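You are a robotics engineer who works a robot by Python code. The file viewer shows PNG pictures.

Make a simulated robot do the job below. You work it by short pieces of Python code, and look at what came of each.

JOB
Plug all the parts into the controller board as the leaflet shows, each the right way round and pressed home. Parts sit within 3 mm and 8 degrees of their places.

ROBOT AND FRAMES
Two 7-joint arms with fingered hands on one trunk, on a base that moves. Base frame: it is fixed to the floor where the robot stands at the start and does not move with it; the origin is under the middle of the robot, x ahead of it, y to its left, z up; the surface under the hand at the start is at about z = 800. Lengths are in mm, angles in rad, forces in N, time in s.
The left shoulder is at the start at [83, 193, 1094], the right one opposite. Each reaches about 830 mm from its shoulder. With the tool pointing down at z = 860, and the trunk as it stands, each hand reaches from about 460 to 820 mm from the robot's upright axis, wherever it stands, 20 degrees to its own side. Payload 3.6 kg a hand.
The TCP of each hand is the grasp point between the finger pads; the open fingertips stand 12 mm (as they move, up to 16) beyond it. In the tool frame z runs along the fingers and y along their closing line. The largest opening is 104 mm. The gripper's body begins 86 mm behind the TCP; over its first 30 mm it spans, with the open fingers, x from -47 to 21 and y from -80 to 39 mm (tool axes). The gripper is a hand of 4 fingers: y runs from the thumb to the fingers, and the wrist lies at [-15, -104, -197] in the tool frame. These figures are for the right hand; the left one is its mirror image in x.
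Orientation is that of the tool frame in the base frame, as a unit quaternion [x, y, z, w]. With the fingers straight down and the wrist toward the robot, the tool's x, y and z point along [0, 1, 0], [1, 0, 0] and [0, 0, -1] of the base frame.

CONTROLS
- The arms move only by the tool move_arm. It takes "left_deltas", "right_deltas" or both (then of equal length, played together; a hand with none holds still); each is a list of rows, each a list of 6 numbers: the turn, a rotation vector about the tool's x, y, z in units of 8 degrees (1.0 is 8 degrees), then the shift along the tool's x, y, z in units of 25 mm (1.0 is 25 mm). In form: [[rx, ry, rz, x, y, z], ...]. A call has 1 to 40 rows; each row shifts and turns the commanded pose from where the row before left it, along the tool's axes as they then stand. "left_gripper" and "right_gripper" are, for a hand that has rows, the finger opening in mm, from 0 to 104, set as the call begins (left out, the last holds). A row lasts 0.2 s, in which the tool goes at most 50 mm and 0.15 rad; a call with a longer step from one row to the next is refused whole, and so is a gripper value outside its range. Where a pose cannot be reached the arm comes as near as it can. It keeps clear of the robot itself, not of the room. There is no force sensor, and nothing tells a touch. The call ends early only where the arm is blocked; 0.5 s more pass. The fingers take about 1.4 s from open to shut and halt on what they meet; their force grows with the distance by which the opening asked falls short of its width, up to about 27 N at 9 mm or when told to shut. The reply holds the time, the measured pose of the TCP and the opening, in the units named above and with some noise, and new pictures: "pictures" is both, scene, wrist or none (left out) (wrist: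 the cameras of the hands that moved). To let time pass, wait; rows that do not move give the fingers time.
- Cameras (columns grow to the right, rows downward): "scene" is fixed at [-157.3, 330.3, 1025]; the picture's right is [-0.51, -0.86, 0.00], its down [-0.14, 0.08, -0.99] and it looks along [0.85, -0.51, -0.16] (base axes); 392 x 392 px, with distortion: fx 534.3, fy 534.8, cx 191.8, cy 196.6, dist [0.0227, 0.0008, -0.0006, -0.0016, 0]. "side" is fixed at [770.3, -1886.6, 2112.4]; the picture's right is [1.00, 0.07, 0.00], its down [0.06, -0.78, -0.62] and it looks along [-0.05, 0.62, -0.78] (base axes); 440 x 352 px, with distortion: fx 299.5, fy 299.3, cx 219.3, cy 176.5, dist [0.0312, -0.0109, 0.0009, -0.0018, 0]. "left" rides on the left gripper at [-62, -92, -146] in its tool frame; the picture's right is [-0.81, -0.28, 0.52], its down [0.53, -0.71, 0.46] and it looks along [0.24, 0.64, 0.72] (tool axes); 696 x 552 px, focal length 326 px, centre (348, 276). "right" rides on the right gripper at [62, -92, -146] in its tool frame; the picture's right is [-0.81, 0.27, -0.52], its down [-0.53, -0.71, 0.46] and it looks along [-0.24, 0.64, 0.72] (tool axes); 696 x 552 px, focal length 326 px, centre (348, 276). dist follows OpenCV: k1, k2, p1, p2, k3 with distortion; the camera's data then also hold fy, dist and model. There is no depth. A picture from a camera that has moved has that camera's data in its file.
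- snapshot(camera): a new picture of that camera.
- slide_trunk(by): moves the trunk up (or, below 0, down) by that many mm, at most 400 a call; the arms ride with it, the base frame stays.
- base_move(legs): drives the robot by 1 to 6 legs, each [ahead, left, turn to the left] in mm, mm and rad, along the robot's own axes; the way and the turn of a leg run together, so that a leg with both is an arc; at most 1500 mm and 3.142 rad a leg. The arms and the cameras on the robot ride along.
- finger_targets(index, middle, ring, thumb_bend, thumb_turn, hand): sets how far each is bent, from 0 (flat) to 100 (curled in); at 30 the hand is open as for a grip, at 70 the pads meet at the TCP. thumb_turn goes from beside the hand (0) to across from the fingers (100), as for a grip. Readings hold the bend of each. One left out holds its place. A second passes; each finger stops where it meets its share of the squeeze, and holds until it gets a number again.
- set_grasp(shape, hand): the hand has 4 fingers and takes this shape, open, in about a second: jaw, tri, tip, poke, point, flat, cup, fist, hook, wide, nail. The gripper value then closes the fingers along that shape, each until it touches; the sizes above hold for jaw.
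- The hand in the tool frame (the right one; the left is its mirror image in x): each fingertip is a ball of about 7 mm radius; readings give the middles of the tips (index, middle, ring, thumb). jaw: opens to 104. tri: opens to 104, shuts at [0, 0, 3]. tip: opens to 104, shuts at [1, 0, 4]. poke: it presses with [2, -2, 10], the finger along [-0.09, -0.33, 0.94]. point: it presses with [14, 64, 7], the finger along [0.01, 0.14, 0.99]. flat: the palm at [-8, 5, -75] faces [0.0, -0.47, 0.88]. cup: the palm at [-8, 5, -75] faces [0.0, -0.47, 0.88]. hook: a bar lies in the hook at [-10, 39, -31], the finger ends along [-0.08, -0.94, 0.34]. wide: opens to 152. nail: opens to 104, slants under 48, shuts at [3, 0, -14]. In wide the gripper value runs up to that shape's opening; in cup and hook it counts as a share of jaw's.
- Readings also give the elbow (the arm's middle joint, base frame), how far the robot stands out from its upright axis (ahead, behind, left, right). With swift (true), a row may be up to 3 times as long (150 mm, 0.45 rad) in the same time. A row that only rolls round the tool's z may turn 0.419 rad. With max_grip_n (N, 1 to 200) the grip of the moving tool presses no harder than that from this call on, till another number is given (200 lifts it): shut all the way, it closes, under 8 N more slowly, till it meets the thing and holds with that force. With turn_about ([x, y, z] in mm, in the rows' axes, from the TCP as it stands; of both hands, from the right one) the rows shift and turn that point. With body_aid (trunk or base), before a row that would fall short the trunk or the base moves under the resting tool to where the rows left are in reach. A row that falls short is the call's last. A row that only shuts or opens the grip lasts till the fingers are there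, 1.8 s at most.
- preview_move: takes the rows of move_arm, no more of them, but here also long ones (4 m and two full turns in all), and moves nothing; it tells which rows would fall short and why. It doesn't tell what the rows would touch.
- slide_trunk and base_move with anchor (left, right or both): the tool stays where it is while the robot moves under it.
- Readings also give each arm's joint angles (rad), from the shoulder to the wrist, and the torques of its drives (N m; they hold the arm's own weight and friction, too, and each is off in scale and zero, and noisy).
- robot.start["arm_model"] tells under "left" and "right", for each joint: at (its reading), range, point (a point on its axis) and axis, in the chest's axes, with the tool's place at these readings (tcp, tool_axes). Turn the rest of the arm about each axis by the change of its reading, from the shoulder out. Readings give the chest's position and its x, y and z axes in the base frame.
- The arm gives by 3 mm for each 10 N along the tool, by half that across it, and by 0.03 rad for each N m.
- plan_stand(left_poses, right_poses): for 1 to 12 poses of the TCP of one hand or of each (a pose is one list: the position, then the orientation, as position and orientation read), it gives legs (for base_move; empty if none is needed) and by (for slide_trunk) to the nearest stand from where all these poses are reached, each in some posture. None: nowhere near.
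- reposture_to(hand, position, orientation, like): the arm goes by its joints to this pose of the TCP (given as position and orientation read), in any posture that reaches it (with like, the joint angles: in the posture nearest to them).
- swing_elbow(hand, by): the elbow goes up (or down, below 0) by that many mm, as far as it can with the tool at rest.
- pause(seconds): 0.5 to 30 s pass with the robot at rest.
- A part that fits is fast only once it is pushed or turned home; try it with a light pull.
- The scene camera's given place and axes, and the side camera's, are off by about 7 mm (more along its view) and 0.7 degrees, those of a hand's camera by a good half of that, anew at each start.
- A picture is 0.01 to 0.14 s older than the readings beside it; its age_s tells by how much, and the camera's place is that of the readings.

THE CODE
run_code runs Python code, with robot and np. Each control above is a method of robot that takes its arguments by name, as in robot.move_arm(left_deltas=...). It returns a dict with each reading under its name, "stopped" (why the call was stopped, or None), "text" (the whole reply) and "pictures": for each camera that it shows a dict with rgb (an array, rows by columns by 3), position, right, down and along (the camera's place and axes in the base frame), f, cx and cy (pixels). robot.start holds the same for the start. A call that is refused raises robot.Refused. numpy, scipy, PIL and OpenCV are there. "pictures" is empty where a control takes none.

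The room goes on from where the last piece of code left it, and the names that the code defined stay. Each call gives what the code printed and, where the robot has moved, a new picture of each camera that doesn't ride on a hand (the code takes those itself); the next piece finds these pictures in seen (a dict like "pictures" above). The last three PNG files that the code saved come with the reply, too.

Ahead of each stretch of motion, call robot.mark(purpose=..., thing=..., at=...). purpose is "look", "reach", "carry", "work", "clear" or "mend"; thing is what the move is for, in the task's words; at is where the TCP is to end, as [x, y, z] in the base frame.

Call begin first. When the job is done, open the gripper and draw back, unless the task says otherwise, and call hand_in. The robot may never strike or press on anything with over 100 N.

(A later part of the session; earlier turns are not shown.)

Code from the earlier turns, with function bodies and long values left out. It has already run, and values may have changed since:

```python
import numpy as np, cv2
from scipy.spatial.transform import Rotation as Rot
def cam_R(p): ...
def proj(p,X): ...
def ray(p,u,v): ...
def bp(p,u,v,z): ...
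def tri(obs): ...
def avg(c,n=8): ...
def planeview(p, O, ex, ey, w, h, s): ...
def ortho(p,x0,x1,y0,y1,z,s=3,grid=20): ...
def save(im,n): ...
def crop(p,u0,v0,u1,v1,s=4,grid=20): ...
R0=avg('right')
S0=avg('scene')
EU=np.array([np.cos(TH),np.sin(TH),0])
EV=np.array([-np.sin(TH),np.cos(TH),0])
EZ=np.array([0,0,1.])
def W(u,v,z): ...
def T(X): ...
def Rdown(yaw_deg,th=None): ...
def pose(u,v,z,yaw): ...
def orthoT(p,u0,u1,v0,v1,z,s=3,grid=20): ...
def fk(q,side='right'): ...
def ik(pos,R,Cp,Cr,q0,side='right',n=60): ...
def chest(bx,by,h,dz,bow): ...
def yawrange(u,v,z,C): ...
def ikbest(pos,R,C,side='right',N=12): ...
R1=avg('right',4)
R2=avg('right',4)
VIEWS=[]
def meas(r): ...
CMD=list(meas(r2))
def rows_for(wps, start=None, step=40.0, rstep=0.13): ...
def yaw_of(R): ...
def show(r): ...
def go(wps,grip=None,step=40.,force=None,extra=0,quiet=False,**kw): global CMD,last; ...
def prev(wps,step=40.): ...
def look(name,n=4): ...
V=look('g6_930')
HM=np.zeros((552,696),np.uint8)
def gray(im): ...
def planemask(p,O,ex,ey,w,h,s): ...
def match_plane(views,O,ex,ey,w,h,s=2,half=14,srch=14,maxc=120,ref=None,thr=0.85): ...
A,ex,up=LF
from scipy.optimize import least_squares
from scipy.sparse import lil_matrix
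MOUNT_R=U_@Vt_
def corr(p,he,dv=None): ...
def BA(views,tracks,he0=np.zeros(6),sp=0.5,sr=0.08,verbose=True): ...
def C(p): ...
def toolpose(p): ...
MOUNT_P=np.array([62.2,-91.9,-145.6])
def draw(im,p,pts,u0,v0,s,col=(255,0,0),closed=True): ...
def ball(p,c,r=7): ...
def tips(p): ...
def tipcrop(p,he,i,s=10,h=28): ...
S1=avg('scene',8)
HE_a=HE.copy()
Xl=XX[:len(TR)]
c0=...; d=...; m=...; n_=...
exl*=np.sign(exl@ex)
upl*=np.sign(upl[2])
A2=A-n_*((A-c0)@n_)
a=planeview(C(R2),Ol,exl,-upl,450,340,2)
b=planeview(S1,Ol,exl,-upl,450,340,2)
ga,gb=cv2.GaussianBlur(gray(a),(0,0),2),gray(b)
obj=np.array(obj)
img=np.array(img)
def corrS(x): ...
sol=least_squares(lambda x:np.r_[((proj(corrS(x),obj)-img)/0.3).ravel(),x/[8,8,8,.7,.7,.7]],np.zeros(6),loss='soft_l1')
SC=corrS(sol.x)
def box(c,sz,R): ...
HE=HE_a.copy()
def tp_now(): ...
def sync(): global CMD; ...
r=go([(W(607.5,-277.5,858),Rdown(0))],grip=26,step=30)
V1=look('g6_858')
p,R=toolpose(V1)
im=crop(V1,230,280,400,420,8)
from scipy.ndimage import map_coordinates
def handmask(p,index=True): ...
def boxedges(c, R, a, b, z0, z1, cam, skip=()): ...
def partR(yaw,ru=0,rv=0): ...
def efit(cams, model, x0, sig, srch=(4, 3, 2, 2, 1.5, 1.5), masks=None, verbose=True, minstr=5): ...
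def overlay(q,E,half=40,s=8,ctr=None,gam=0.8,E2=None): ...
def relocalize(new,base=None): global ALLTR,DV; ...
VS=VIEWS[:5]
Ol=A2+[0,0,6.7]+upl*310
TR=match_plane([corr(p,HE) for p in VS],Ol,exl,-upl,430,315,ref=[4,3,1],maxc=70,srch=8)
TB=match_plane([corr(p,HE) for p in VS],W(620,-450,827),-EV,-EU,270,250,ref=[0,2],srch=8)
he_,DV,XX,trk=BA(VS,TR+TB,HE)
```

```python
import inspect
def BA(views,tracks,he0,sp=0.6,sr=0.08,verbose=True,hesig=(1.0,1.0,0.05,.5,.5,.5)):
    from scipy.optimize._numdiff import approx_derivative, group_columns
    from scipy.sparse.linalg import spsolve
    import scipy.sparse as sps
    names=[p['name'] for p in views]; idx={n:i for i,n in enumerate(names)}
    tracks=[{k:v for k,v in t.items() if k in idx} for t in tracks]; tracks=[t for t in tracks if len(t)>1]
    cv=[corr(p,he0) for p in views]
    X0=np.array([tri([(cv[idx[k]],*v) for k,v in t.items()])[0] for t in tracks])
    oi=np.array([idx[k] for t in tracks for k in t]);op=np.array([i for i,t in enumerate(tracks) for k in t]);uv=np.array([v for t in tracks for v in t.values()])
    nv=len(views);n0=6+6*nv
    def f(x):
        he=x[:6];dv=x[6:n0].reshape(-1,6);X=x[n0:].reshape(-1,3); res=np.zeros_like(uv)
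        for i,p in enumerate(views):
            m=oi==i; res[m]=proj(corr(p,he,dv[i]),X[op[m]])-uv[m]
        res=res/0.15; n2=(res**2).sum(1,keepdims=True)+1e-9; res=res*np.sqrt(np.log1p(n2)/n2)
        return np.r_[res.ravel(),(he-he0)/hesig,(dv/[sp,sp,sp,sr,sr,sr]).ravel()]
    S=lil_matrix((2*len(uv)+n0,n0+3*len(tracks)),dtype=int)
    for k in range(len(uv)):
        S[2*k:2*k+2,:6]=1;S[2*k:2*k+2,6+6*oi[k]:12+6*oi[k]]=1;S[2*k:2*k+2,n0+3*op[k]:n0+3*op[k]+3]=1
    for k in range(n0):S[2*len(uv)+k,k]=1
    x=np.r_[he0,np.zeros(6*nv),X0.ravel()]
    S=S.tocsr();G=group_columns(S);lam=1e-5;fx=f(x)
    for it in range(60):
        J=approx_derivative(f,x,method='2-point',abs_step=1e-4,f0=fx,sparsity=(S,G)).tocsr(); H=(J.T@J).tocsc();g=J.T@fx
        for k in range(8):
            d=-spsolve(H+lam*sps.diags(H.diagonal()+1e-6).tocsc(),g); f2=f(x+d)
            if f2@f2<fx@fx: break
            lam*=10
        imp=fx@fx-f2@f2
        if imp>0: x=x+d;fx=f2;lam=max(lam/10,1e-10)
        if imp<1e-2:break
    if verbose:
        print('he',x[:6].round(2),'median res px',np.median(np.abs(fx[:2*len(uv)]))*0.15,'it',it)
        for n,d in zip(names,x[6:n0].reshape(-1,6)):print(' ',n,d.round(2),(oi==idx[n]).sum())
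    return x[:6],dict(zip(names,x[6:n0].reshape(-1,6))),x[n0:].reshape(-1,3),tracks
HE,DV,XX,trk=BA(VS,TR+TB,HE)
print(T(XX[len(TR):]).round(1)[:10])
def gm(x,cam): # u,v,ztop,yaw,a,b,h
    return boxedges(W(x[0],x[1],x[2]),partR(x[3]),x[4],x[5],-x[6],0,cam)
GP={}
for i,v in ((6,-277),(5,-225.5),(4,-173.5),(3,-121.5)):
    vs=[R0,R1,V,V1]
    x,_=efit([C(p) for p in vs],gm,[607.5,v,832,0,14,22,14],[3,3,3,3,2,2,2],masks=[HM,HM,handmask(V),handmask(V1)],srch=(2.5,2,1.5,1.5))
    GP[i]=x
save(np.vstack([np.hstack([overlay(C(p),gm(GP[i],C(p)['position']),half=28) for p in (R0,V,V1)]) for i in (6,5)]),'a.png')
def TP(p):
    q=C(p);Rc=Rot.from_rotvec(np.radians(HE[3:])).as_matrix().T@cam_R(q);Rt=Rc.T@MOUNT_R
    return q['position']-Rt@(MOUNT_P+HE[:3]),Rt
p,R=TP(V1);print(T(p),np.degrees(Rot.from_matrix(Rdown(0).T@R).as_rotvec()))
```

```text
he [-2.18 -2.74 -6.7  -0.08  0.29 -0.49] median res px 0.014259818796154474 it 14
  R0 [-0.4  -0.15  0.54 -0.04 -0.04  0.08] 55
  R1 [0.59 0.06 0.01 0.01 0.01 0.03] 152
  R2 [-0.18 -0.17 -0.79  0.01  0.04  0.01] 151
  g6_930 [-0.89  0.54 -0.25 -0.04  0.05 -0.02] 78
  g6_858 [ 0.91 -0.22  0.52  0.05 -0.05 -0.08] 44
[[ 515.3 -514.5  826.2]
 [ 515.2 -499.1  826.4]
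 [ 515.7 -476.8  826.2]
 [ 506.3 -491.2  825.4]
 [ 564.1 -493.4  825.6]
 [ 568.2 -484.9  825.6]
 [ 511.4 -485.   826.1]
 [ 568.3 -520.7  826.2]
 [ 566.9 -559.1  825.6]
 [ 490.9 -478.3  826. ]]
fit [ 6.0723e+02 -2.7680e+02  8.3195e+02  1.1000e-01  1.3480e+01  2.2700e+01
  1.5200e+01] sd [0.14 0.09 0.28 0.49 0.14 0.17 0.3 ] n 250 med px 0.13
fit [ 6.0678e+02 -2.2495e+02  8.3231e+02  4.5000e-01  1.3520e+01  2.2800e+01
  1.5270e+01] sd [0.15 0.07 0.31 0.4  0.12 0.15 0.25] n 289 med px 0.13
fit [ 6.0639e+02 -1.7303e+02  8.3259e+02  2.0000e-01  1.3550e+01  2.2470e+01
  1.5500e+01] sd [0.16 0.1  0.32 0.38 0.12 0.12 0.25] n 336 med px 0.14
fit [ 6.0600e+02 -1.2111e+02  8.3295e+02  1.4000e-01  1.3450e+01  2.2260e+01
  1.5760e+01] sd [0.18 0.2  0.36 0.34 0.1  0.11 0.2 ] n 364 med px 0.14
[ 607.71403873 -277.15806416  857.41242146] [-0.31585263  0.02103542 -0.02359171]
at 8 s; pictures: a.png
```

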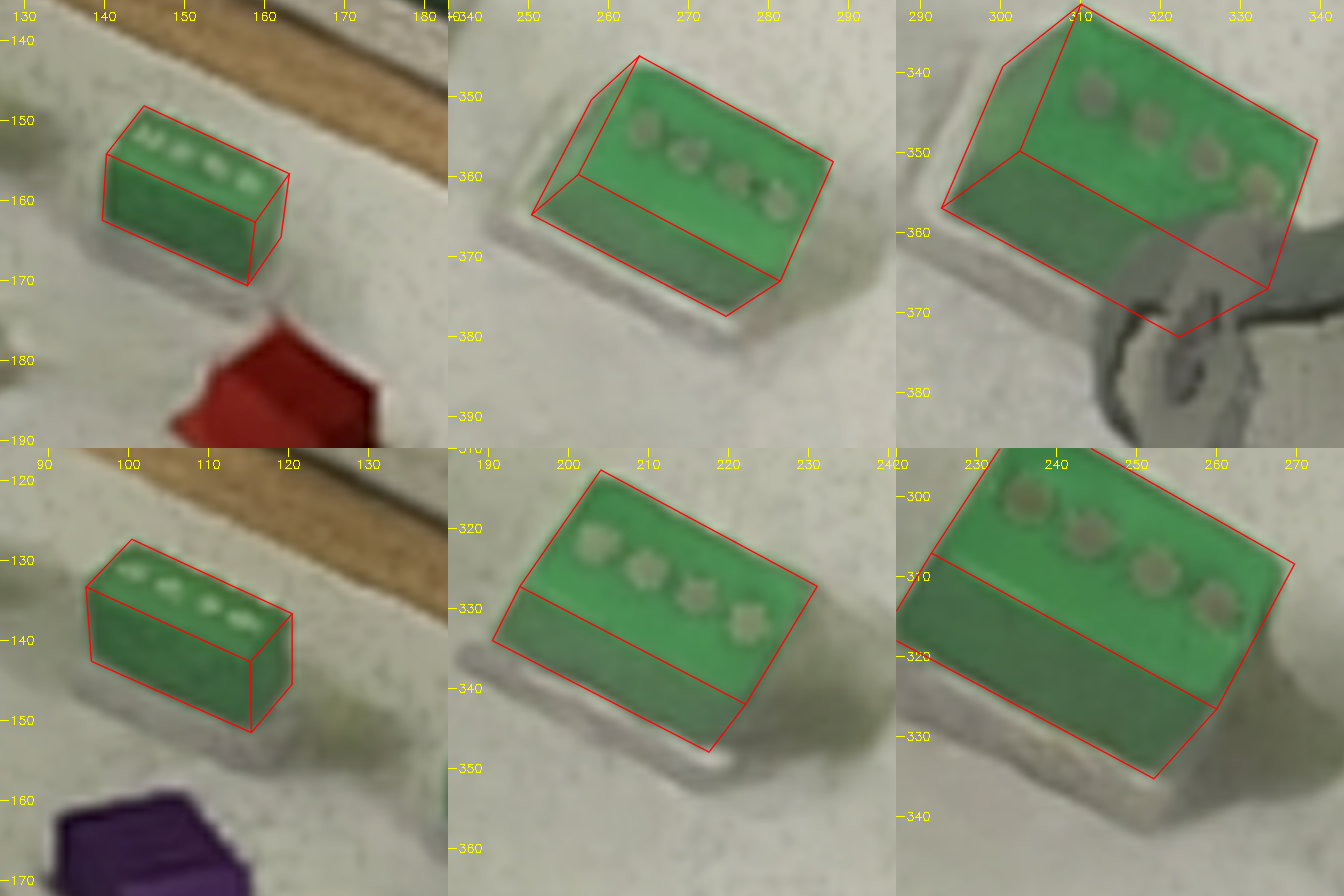

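```python
np.set_printoptions(suppress=True,linewidth=160)
CMD=list(TP(V1))
r=go([(W(607.4,-277.2,830),Rdown(0))],step=15)
Va=look('g6_open')
r=go([],grip=0,extra=1)
print(r['right_fingertips'],r['right_bend'])
Vb=look('g6_closed')
ims=[]
for p in (Va,Vb):
    tp,Rt=TP(p);print(T(tp).round(2))
    ims.append(overlay(C(p),gm(GP[6],C(p)['position']),half=42))
    for c in tips(p):
        q=C(p);cc=proj(q,np.mean([e[0] for e in gm(GP[6],q['position'])],0));draw(ims[-1],q,ball(q,c),int(cc[0]-42),int(cc[1]-42),8,(0,255,255))
save(np.hstack(ims),'a.png')
save(crop(avg('scene',6),150,180,230,250,10),'s.png')
```

```text
t 8.6 T [ 607.9 -277.3  828.8] yaw -0.01 | meas-cmd [ 0.5 -0.1 -1.2] [0.31 0.2  0.01] | w 25.3 stopped None
NOTE ["right joints allow a turn about the tool's z of: [1.92, -2.967]"]
t 10.1 T [ 607.5 -277.7  829. ] yaw -0.08 | meas-cmd [ 0.1 -0.5 -1. ] [0.05 0.25 0.08] | w 6.9 stopped None
NOTE ["right joints allow a turn about the tool's z of: [1.92, -2.967]"]
[[0.1, 10.3, 3.5], [-7.6, -3.4, -53.1], [-25.6, -7.3, -60.8], [0.8, -11.2, 1.9]] [66.0, 97.0, 99.0, 65.0, 100.0]
[ 607.71 -275.63  829.41]
[ 608.33 -275.8   829.53]
at 10 s; pictures: scene, side, a.png, s.png
```

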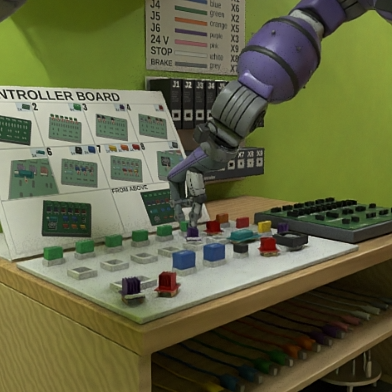

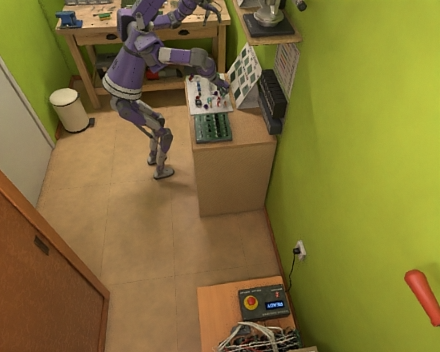

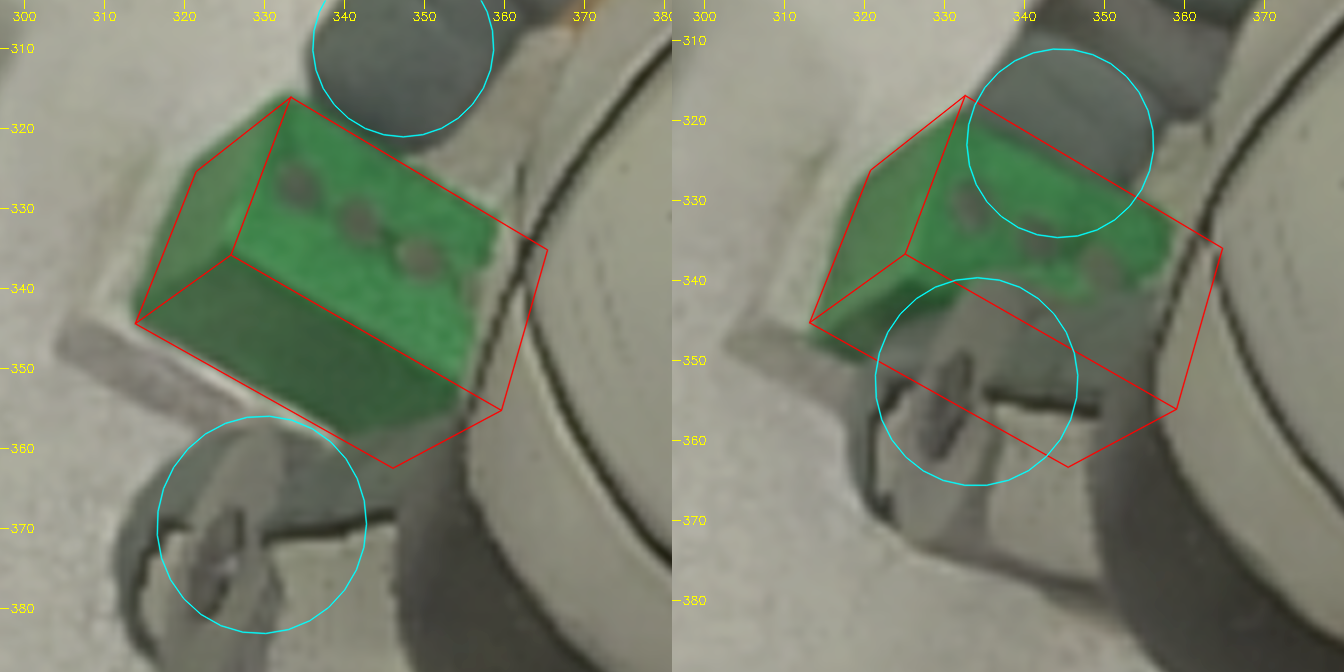

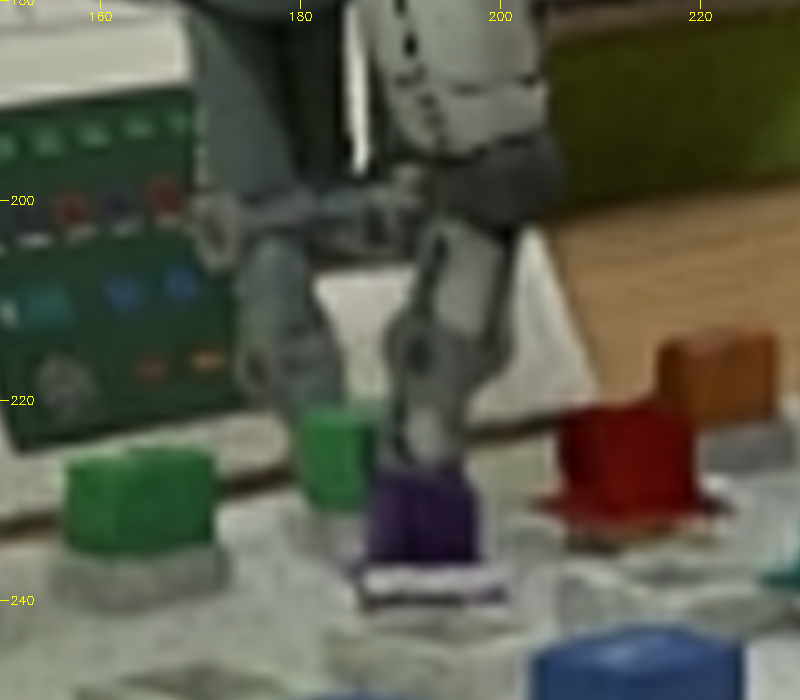

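```python
robot.mark(purpose='carry',thing='green terminal block to M1',at=W(578,-484.5,862).tolist())
r=go([(CMD[0]+[0,0,14],CMD[1],8),(CMD[0]+[0,0,42],CMD[1],20)])
print(r['right_fingertips'])
Vc=look('g6_lift')
def inhand(p):
    # camera expressed in a hand frame: axes (u,v,z) of the tool at yaw 0, origin at the TCP
    q=corr(p,HE);tp,Rt=toolpose(p);R0_=Rdown(0);M=R0_@Rt.T
    q=dict(q);q['position']=M@(q['position']-tp)
    for k in('right','down','along'):q[k]=M@q[k]
    return q
def heldmodel(dims):
    a,b,h=dims
    return lambda x,cam: boxedges(W(x[0],x[1],x[2]),partR(x[3],x[4],x[5]),a,b,-h,0,cam)
GD=(13.45,22.5,15.3)
ims=[]
for p in (Va,Vb,Vc):
    q=inhand(p);x,_=efit([q],heldmodel(GD),[-1,-.5,2.5,0,0,0],[2,2,1,4,4,4],masks=[handmask(p,False)],srch=(3,2,1.5,1.5))
    ims.append(overlay(q,heldmodel(GD)(x,q['position']),half=28,ctr=(338,338)))
save(np.hstack(ims),'a.png')
save(crop(avg('scene',10),160,180,220,240,14),'s.png')
```

```text
t 11.4 T [ 606.5 -278.4  873.1] yaw -0.08 | meas-cmd [-0.9 -1.2  1.1] [0.13 0.34 0.08] | w 6.9 stopped None
NOTE ["right joints allow a turn about the tool's z of: [1.92, -6.283]"]
[[0.1, 10.3, 3.5], [-8.0, -1.8, -59.1], [-25.0, -3.3, -65.7], [0.8, -11.2, 1.9]]
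fit [-0.39 -0.31  2.69  0.34  0.54  0.32] sd [0.48 0.29 0.78 0.76 0.89 0.67] n 77 med px 0.12
fit [-1.66 -0.81  2.41  5.45  0.87  0.89] sd [0.66 0.35 0.92 1.35 1.18 2.36] n 45 med px 0.14
fit [-1.76 -0.51  2.35  4.05 -0.97  0.88] sd [0.67 0.33 0.91 1.39 0.92 2.41] n 48 med px 0.15
at 11 s; pictures: scene, side, a.png, s.png
```

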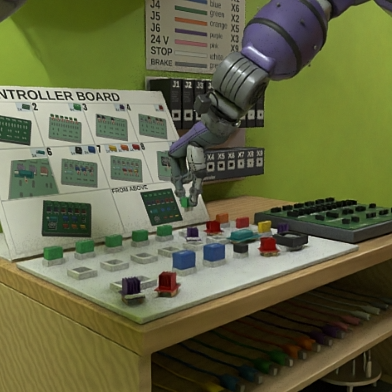

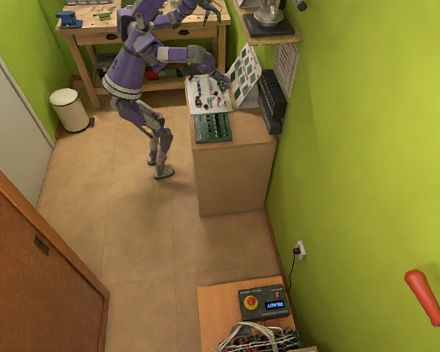

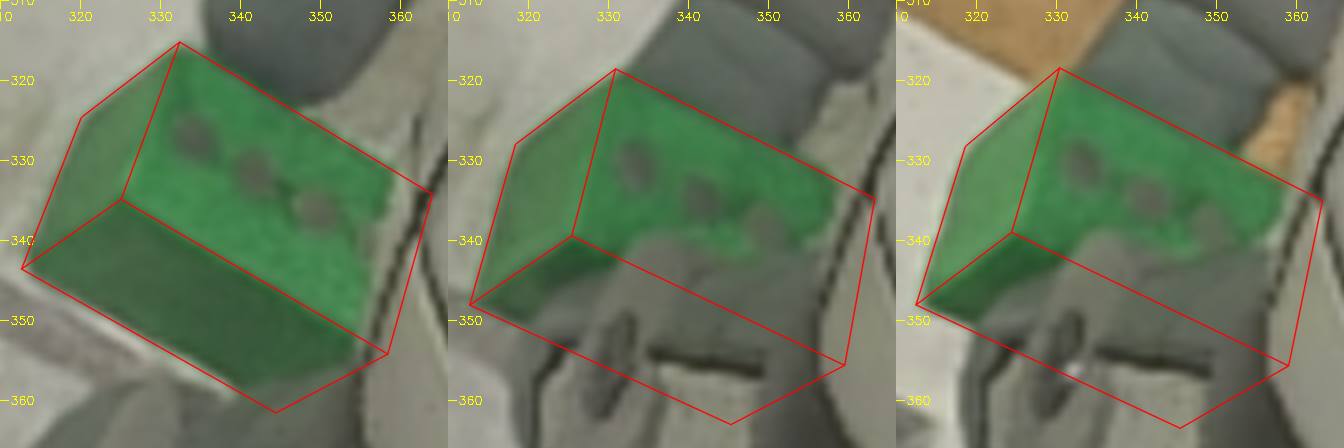

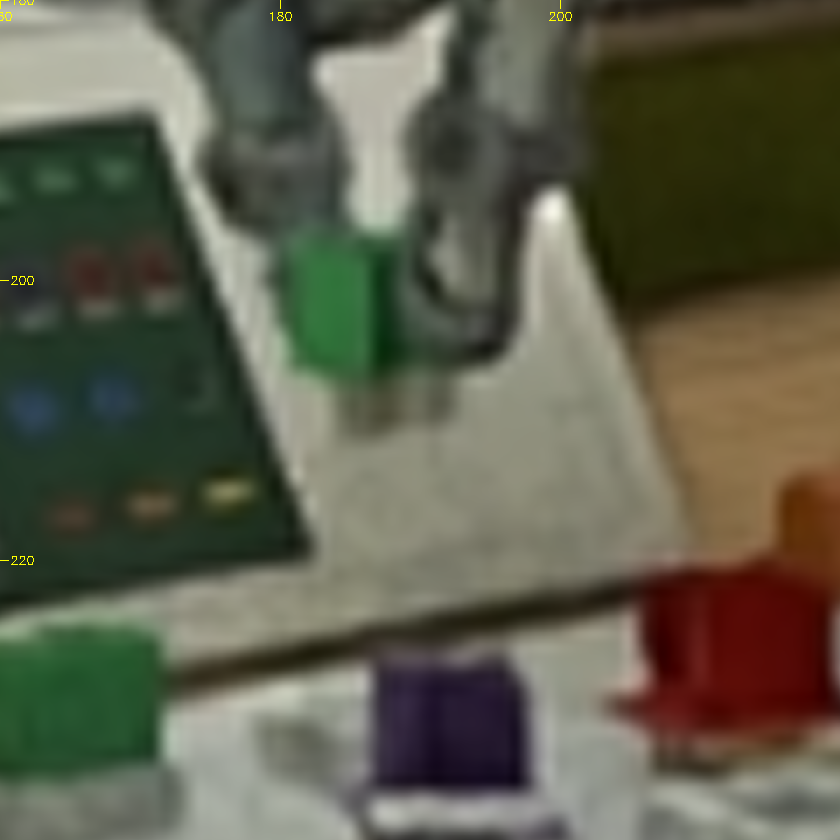

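```python
def vcam(pos,R):
    q=dict(f=325.6,cx=348.,cy=276.);Rc=Rot.from_rotvec(np.radians(HE[3:])).as_matrix()@MOUNT_R@R.T
    q['position']=pos+R@(MOUNT_P+HE[:3]);q['right'],q['down'],q['along']=Rc;return q
for c in [(600,-470,900),(605,-480,890),(590,-480,900),(600,-485,880)]:
    q=vcam(W(*c),Rdown(-5));print(c,[proj(q,W(578,-484.5-36*i,833)).round().tolist() for i in range(6)])
r=go([(W(605,-340,885),Rdown(-2)),(W(600,-482,885),Rdown(-5.5))],step=40)
Vd=look('M1_way',6)
save(crop(Vd,0,0,696,552,2,50),'r.png')
save((255*(orthoT(C(Vd),440,620,-680,-450,826,6,10)/255.)**.7).astype(np.uint8),'a.png')
```

```text
(600, -470, 900) [[305.0, 403.0], [349.0, 420.0], [388.0, 436.0], [425.0, 451.0], [458.0, 464.0], [489.0, 476.0]]
(605, -480, 890) [[296.0, 403.0], [343.0, 421.0], [385.0, 438.0], [423.0, 453.0], [459.0, 467.0], [491.0, 480.0]]
(590, -480, 900) [[297.0, 384.0], [340.0, 402.0], [380.0, 418.0], [416.0, 433.0], [449.0, 447.0], [480.0, 460.0]]
(600, -485, 880) [[298.0, 389.0], [345.0, 409.0], [389.0, 426.0], [428.0, 442.0], [464.0, 457.0], [497.0, 471.0]]
t 13.1 T [ 599.2 -483.3  883.5] yaw -5.37 | meas-cmd [-0.8 -1.3 -1.5] [ 0.41 -0.06 -0.13] | w 6.9 stopped None
NOTE ["right joints allow a turn about the tool's z of: [2.269, -6.283]"]
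at 13 s; pictures: scene, side, r.png, a.png
```

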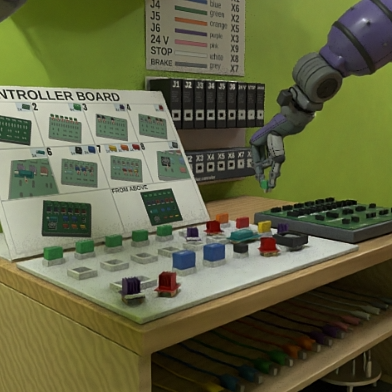

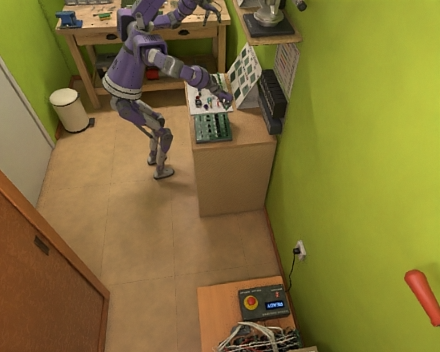

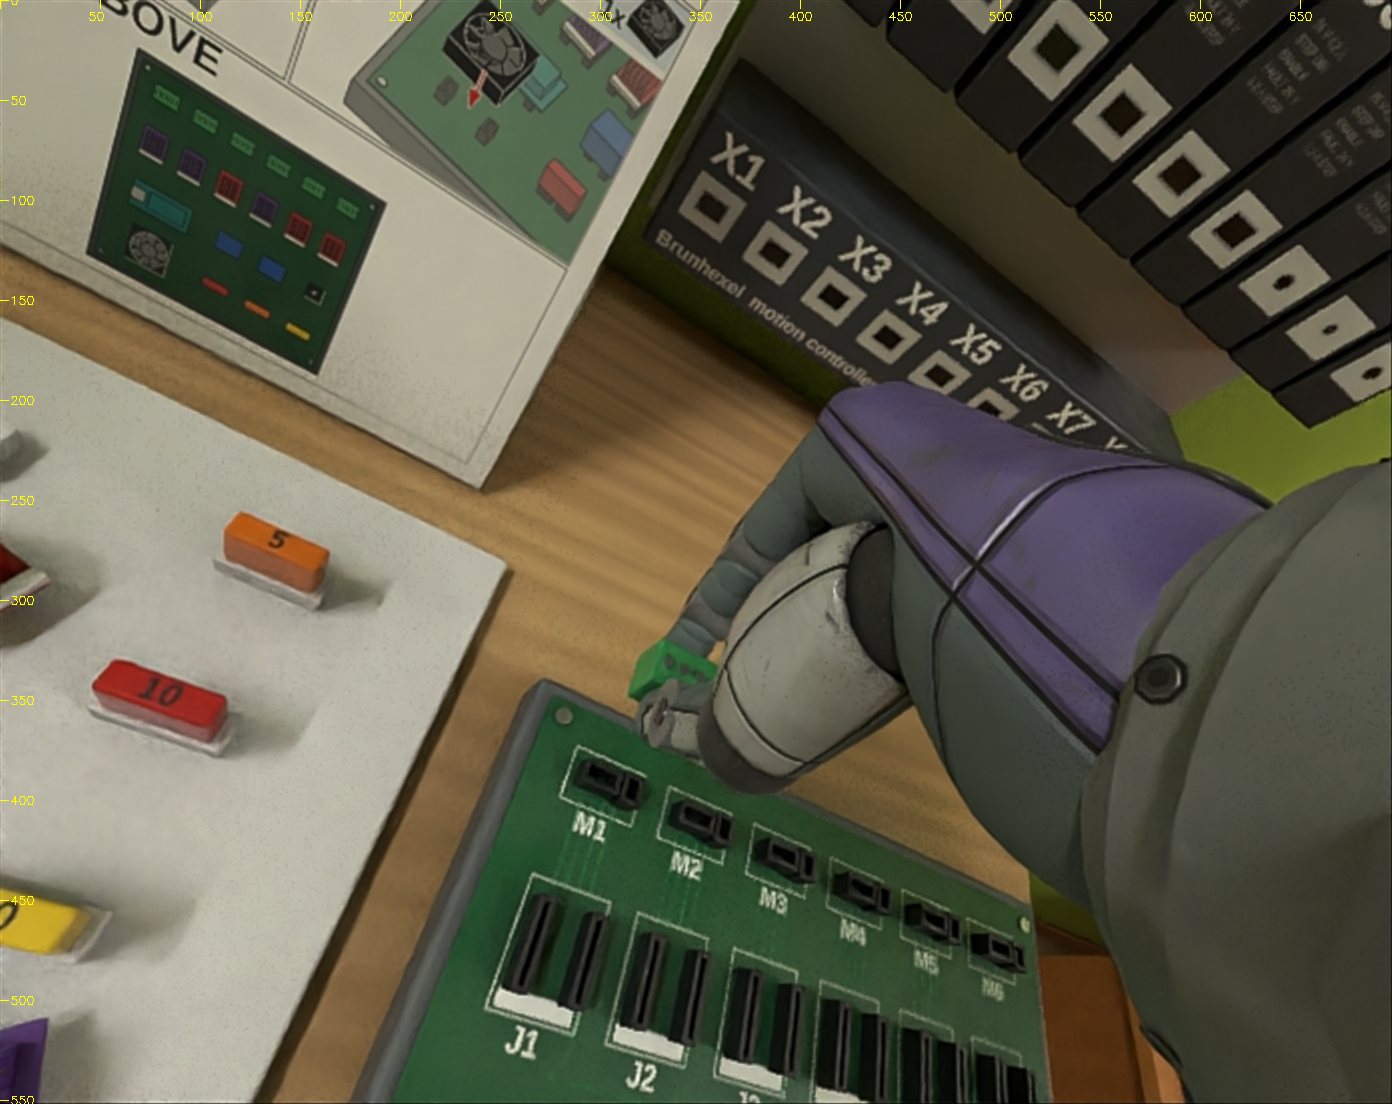

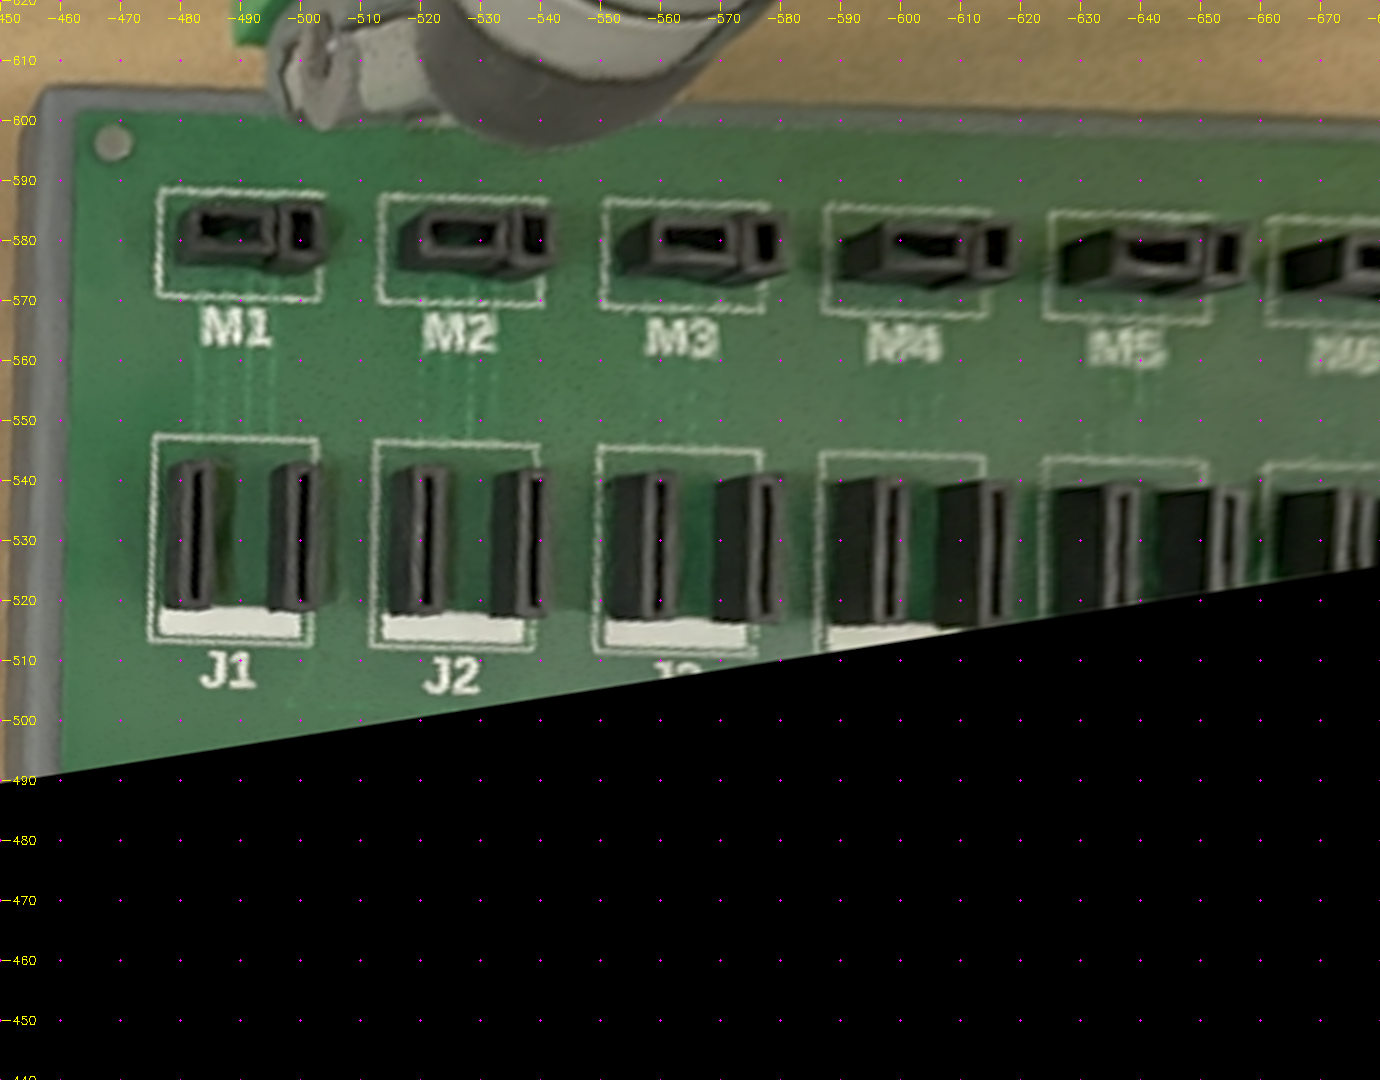

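```python
VS=[R0,R1,R2,V,V1,Vd]
TR=match_plane([C(p) for p in VS],Ol,exl,-upl,430,315,ref=[5,4,3,1],maxc=60,srch=8)
TB=match_plane([C(p) for p in VS],W(620,-450,826),-EV,-EU,270,250,ref=[5,0],srch=8,half=10)
HE,DV,XX,trk=BA(VS,TR+TB,HE)
print(T(XX[len(TR):]).round(1))
# board frame: origin at centre of M1 outline
BP=np.array([579.2,-489.8,826.,-1.5])
def B(a,b,z=0,bp_=None):
    bp_=BP if bp_ is None else bp_
    return W(*bp_[:3])+partR(bp_[3])@np.array([a,b,z],float)
def orthoB(q,a0,a1,b0,b1,z,s=6,grid=10,gam=.7):
    Rb=partR(BP[3]);im=planeview(q,B(a1,b1,z),-Rb[:,1],-Rb[:,0],b1-b0,a1-a0,s);im=(255*(im/255.)**gam).astype(np.uint8)
    if grid:
        xs=range(int(np.ceil(a0/grid)*grid),int(a1)+1,grid); ys=range(int(np.ceil(b0/grid)*grid),int(b1)+1,grid)
        for x in xs: cv2.putText(im,str(x),(2,int((a1-x)*s)+4),0,0.4,(255,255,0),1)
        for y in ys: cv2.putText(im,str(y),(int((b1-y)*s)-12,12),0,0.4,(255,255,0),1)
        for x in xs:
            for y in ys: cv2.circle(im,(int((b1-y)*s),int((a1-x)*s)),1,(255,0,255),-1)
    return im
save(orthoB(C(R0),-190,30,-150,40,0,5.5),'a.png')
save(np.vstack([orthoB(C(Vd),-15,15,-90,20,z,12,5) for z in (0,7,8)]),'b.png')
```

```text
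he [-2.49 -2.71 -6.7  -0.07  0.31 -0.46] median res px 0.015214967233554111 it 39
  R0 [-0.34  0.03  0.52 -0.03 -0.08  0.05] 64
  R1 [0.54 0.13 0.22 0.01 0.01 0.02] 153
  R2 [-0.19 -0.12 -0.76  0.02  0.04  0.  ] 159
  g6_930 [-1.02  0.47 -0.1  -0.04  0.03 -0.04] 83
  g6_858 [ 0.79 -0.36  0.76  0.06 -0.07 -0.1 ] 44
  M1_way [ 0.27 -0.11 -0.61 -0.02  0.06  0.07] 27
[[ 506.8 -485.9  826.4]
 [ 516.7 -477.   826.4]
 [ 515.8 -514.8  826.5]
 [ 515.8 -499.2  827. ]
 [ 514.9 -537.7  826.4]
 [ 516.9 -550.4  826.1]
 [ 562.3 -566.3  825.9]
 [ 561.1 -606.1  825. ]
 [ 561.2 -596.   826.2]
 [ 544.5 -552.1  824.8]
 [ 543.2 -574.9  827.2]
 [ 519.5 -518.   833.8]
 [ 569.7 -576.   826.2]
 [ 570.9 -588.4  825.7]
 [ 578.3 -609.4  833.5]
 [ 506.  -491.6  825.9]
 [ 510.9 -523.4  826. ]
 [ 563.4 -493.7  825.9]
 [ 567.9 -485.1  826.1]
 [ 567.7 -521.2  826.9]
 [ 562.3 -530.   826.3]
 [ 566.7 -559.   826.2]
 [ 490.7 -478.2  826.4]
 [ 578.  -481.   825.8]]
at 13 s; pictures: a.png, b.png
```

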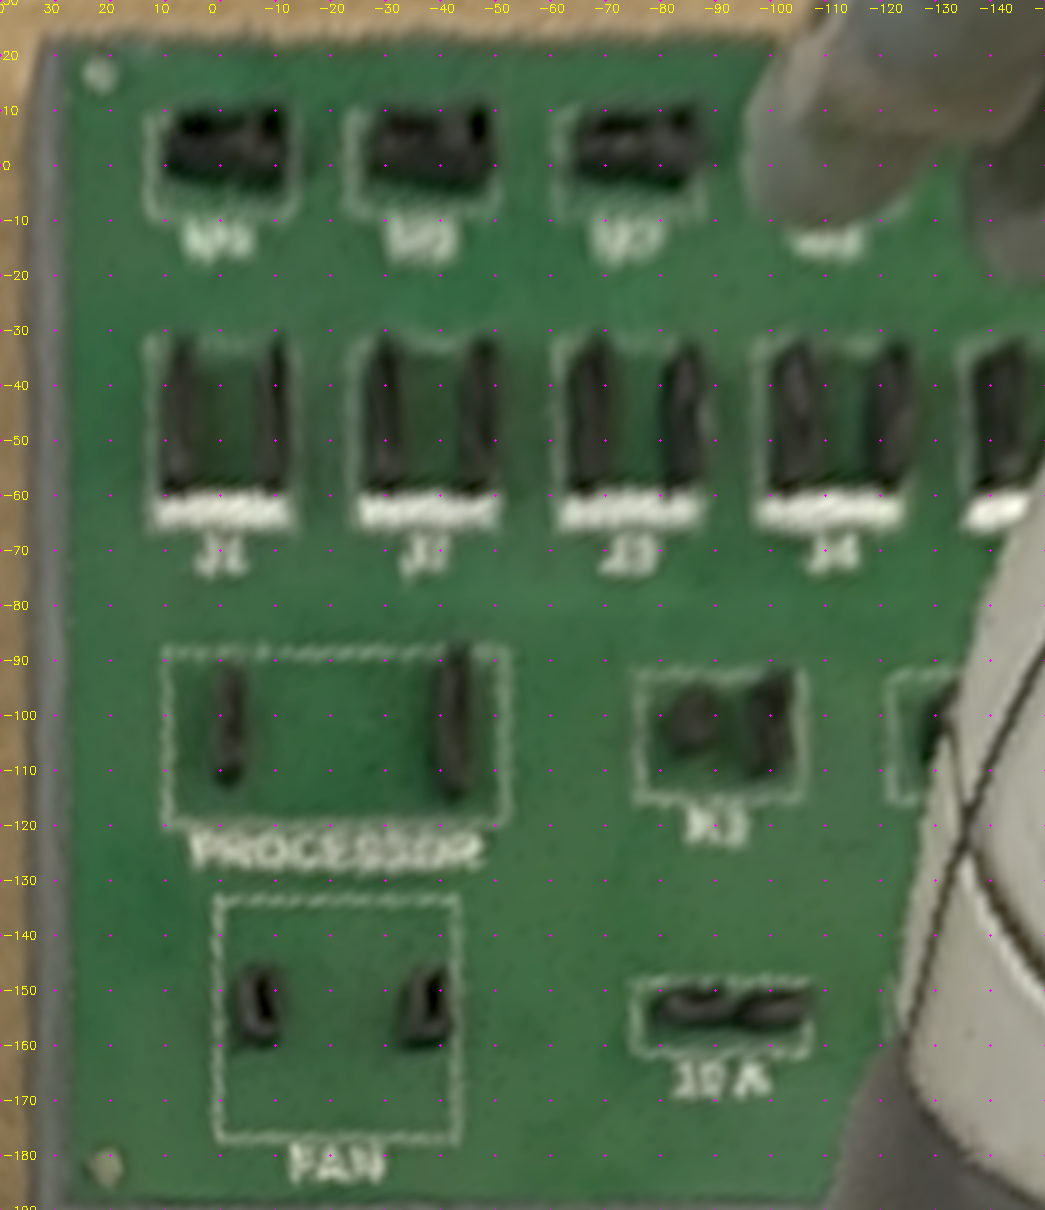

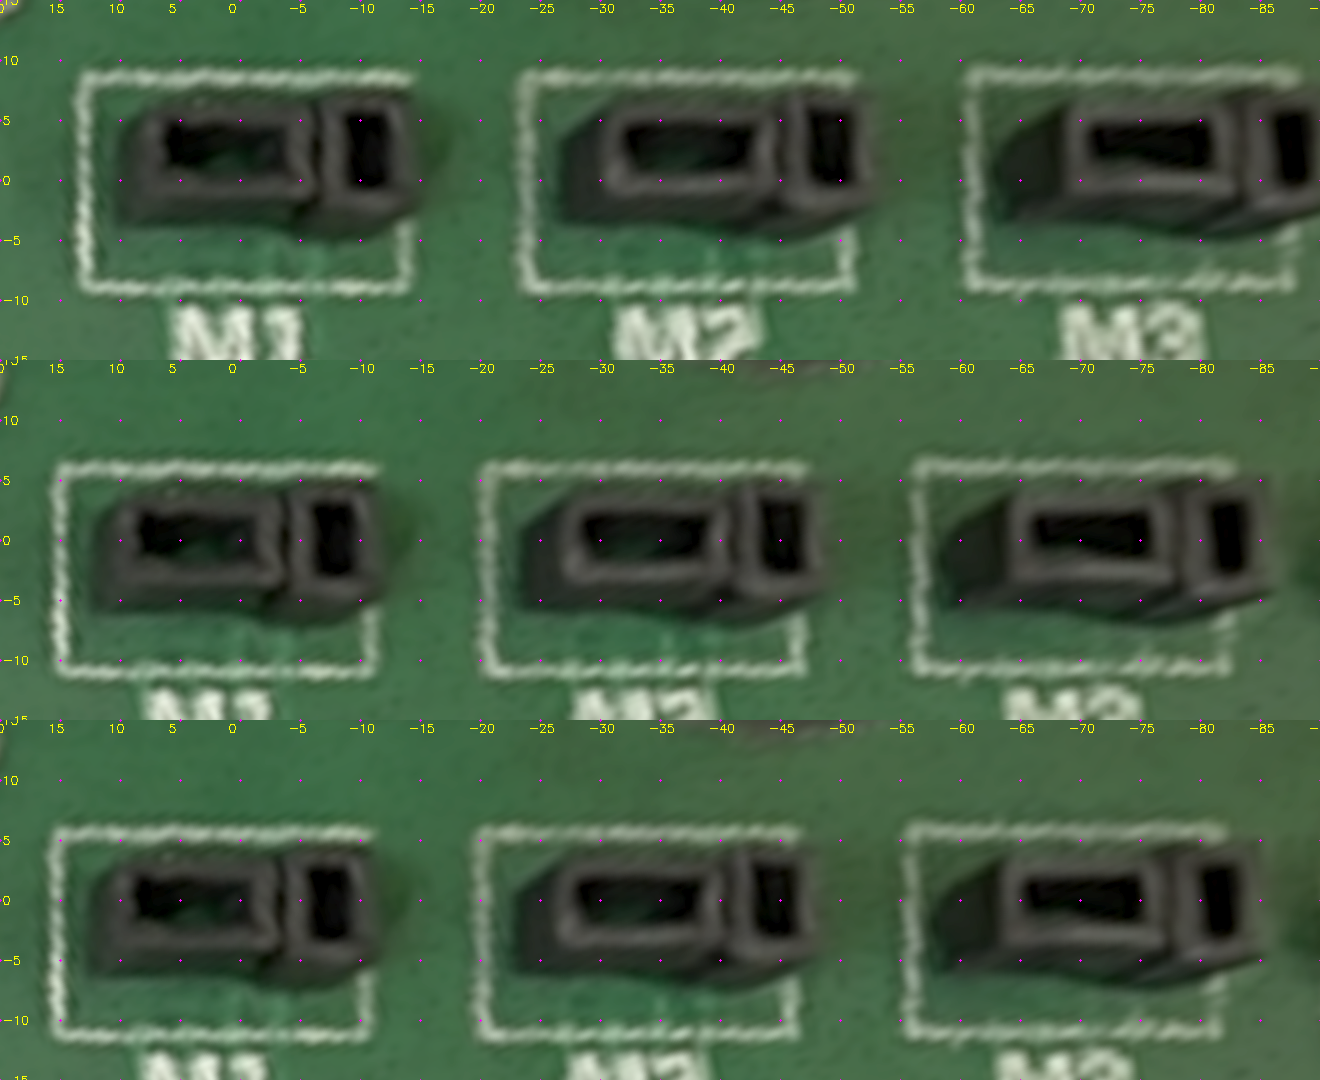

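```python
OUT={}
for i in range(6):
    OUT['M%d'%(i+1)]=[0,-37.*i,17.8,26.8]; OUT['J%d'%(i+1)]=[-49.3,-37.*i,34.2,26.8]
OUT['PROC']=[-104,-21,31,62];OUT['FAN']=[-155,-21.3,43.5,43.5];OUT['K1']=[-103.7,-91,23,30];OUT['F1']=[-155,-91,13,32]
OCC={}  # occluding boxes in the board frame: a,b,da,db,z0,z1
for i in range(6):
    OCC['sM%d'%(i+1)]=[0,-37.*i,9.5,21.5,0,7.7]
    OCC['sJ%da'%(i+1)]=[-48.5,-37.*i+8.5,25,6,0,7.7];OCC['sJ%db'%(i+1)]=[-48.5,-37.*i-8.5,25,6,0,7.7]
OCC['sP']=[-104,-21,26,48,0,7.7];OCC['sK1']=[-104,-91,16,22,0,7.7];OCC['sF1']=[-155,-91,7,27,0,7.7]
def toB(X): return (np.asarray(X)-W(*BP[:3]))@partR(BP[3])
def occluded(cam,Xb,marg=1.0):
    c=toB(cam);d=c-Xb;o=np.zeros(len(Xb),bool)
    for a,b,da,db,z0,z1 in OCC.values():
        lo=np.array([a-da/2-marg,b-db/2-marg,z0+.01]);hi=np.array([a+da/2+marg,b+db/2+marg,z1+marg*.5])
        t0=(lo-Xb)/d;t1=(hi-Xb)/d
        o|=np.minimum(t0,t1).max(1)<np.maximum(t0,t1).min(1)
    return o
def outline_pts(names):
    P=[];Tn=[];I=[]
    for n in names:
        a,b,da,db=OUT[n]
        for k,(sa,sb) in enumerate(((1,0),(-1,0),(0,1),(0,-1))):
            if n[0]=='J' and sa==-1: continue
            L=db if sa else da
            for s in np.arange(-L/2+2.5,L/2-2.4,1.5):
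                if n[0]=='J' and sb and s<-9:continue
                P.append([a+(sa*da/2 if sa else s),b+(s if sa else sb*db/2),0]);Tn.append([0,1,0] if sa else [1,0,0]);I.append((n,sa,sb))
    return np.array(P,float),np.array(Tn,float),I
def ridge_obs(q,mask,sr,names=None):
    Pb,Tb,I=outline_pts(names or list(OUT));Rb=partR(BP[3]);X=W(*BP[:3])+Pb@Rb.T
    c=proj(q,X);t=proj(q,X+Tb@Rb.T)-c;t/=np.linalg.norm(t,axis=1,keepdims=True);n=np.stack([-t[:,1],t[:,0]],1)
    ok=(c[:,0]>7)&(c[:,0]<689)&(c[:,1]>7)&(c[:,1]<545)&~occluded(q['position'],Pb)&((X-q['position'])@q['along']>20)
    md=cv2.dilate(mask,np.ones((7,7),np.uint8))
    im=cv2.GaussianBlur(q['rgb'].astype(np.float32)@np.array([.5,.2,.3],np.float32),(0,0),0.5)
    out=[];ss=np.arange(-sr-1.5,sr+1.51,.25)
    for i in np.where(ok)[0]:
        if md[int(c[i,1]),int(c[i,0])]:continue
        pts=c[i]+ss[:,None,None]*n[i]+np.array([-1,0,1])[None,:,None]*t[i]
        pr=map_coordinates(im,[pts[...,1],pts[...,0]],order=1).mean(1)
        g=pr[6:-6]-np.maximum(pr[:-12],pr[12:]);s2=ss[6:-6];j=np.argmax(g)
        if g[j]<7 or j in(0,len(g)-1):continue
        g2=pr[6:-6]-(pr[:-12]+pr[12:])/2
        lo_,hi_=max(0,j-4),min(len(g),j+5);w=np.clip(g2[lo_:hi_]-.6*g2[lo_:hi_].max(),0,None)
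        out.append((i,c[i]+n[i]*(w@s2[lo_:hi_])/w.sum(),n[i]))
    ii=np.array([o[0] for o in out],int)
    return Pb[ii],np.array([o[1] for o in out]).reshape(-1,2),np.array([o[2] for o in out]).reshape(-1,2),[I[i] for i in ii]
def rob(o): return o*np.sqrt(np.log1p(o*o+1e-9)/(o*o+1e-9))
def fullmask(p,extra=0):
    m=handmask(p)
    cv2.circle(m,(338,338),30+extra,1,-1);return m
def locate(p,mask=None,verbose=True,srs=(3.5,2,1.5)):
    mask=fullmask(p) if mask is None else mask
    dv=np.zeros(6);sg=np.array([.8,.8,.8,.08,.08,.08])
    for sr in srs:
        Pb,c,n,I=ridge_obs(corr(p,HE,dv),mask,sr);X=W(*BP[:3])+Pb@partR(BP[3]).T
        if len(Pb)<15: print('few ridge points',len(Pb));return
        s=least_squares(lambda d:np.r_[rob(((proj(corr(p,HE,d),X)-c)*n).sum(1)/0.2)*.7,d/sg],dv,x_scale=sg);dv=s.x
    DV[p['name']]=dv
    tp,Rt=TP(p)
    if verbose:print('loc',p['name'],'dv',dv.round(2),'n',len(Pb),'med %.2f'%(np.median(np.abs(s.fun[:-6]))/.7*.2),'TCP_B',toB(tp).round(2),'rot',np.degrees(Rot.from_matrix(Rdown(BP[3]).T@Rt).as_rotvec()).round(2))
    return tp,Rt
# fit the board pose and sizes over the bundle views
for sr in (2.5,1.5):
    obs=[(C(p),)+ridge_obs(C(p),HM if p['name'] in('R0','R1','R2') else fullmask(p),sr) for p in (R0,R1,R2,V,Vd)]
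    def f(x):
        out=[]
        for q,Pb,c,n,I in obs:
            Pb=Pb.copy()
            for k,(nm,sa,sb) in enumerate(I):
                if nm[0] in'MJ': Pb[k,1]+=-x[4]*(int(nm[1])-1)+sb*x[5]/2
                if nm[0]=='M': Pb[k,0]+=sa*x[6]/2
                if nm[0]=='J': Pb[k,0]+=x[7]
            X=W(*x[:3])+Pb@partR(x[3]).T;w=np.array([1 if i[0][0] in 'MJ' else 0 for i in I])
            out.append(rob(((proj(q,X)-c)*n).sum(1)/.2)*w)
        return np.concatenate(out)
    s=least_squares(f,np.r_[BP,0,0,0,0]);print(s.x.round(2),[len(o[1]) for o in obs],np.median(np.abs(s.fun))*.2)
    BP=s.x[:4].copy()
    for i in range(6):
        for k in 'MJ':
            o=OUT[k+str(i+1)];o[1]-=s.x[4]*i;o[3]+=s.x[5]
        OUT['M%d'%(i+1)][2]+=s.x[6];OUT['J%d'%(i+1)][0]+=s.x[7]
print({k:np.round(v,2).tolist() for k,v in OUT.items()})
print(DV['M1_way']);locate(Vd)
q=inhand(Vd);xh,_=efit([q],heldmodel(GD),[-1.7,-.5,2.4,4,0,0],[2,2,.5,4,3,3],masks=[handmask(Vd,False)],srch=(3,2,1.5,1.5))
save(overlay(q,heldmodel(GD)(xh,q['position']),half=28,ctr=(338,338),s=14),'a.png')
```

```text
[ 578.95 -490.17  825.8    -1.32    0.01   -0.43   -0.68    0.06] [262, 207, 271, 148, 394] 0.09164135220634614
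[ 578.93 -490.19  825.74   -1.32    0.01    0.01   -0.08    0.03] [239, 201, 267, 112, 338] 0.08254488578303944
{'M1': [0.0, -0.0, 17.04, 26.38], 'J1': [-49.21, -0.0, 34.2, 26.38], 'M2': [0.0, -37.02, 17.04, 26.38], 'J2': [-49.21, -37.02, 34.2, 26.38], 'M3': [0.0, -74.05, 17.04, 26.38], 'J3': [-49.21, -74.05, 34.2, 26.38], 'M4': [0.0, -111.07, 17.04, 26.38], 'J4': [-49.21, -111.07, 34.2, 26.38], 'M5': [0.0, -148.1, 17.04, 26.38], 'J5': [-49.21, -148.1, 34.2, 26.38], 'M6': [0.0, -185.12, 17.04, 26.38], 'J6': [-49.21, -185.12, 34.2, 26.38], 'PROC': [-104, -21, 31, 62], 'FAN': [-155.0, -21.3, 43.5, 43.5], 'K1': [-103.7, -91.0, 23.0, 30.0], 'F1': [-155, -91, 13, 32]}
[ 0.26867564 -0.11248997 -0.6141347  -0.01964865  0.06083434  0.07229461]
loc M1_way dv [ 0.14 -0.44 -0.36  0.07  0.03  0.07] n 337 med 0.09 TCP_B [19.32  7.45 59.02] rot [0.3  0.1  4.05]
fit [-1.58 -1.48  2.44  4.1   1.2   0.5 ] sd [0.4  0.23 0.49 1.38 1.   2.06] n 47 med px 0.13
at 13 s; pictures: a.png
```

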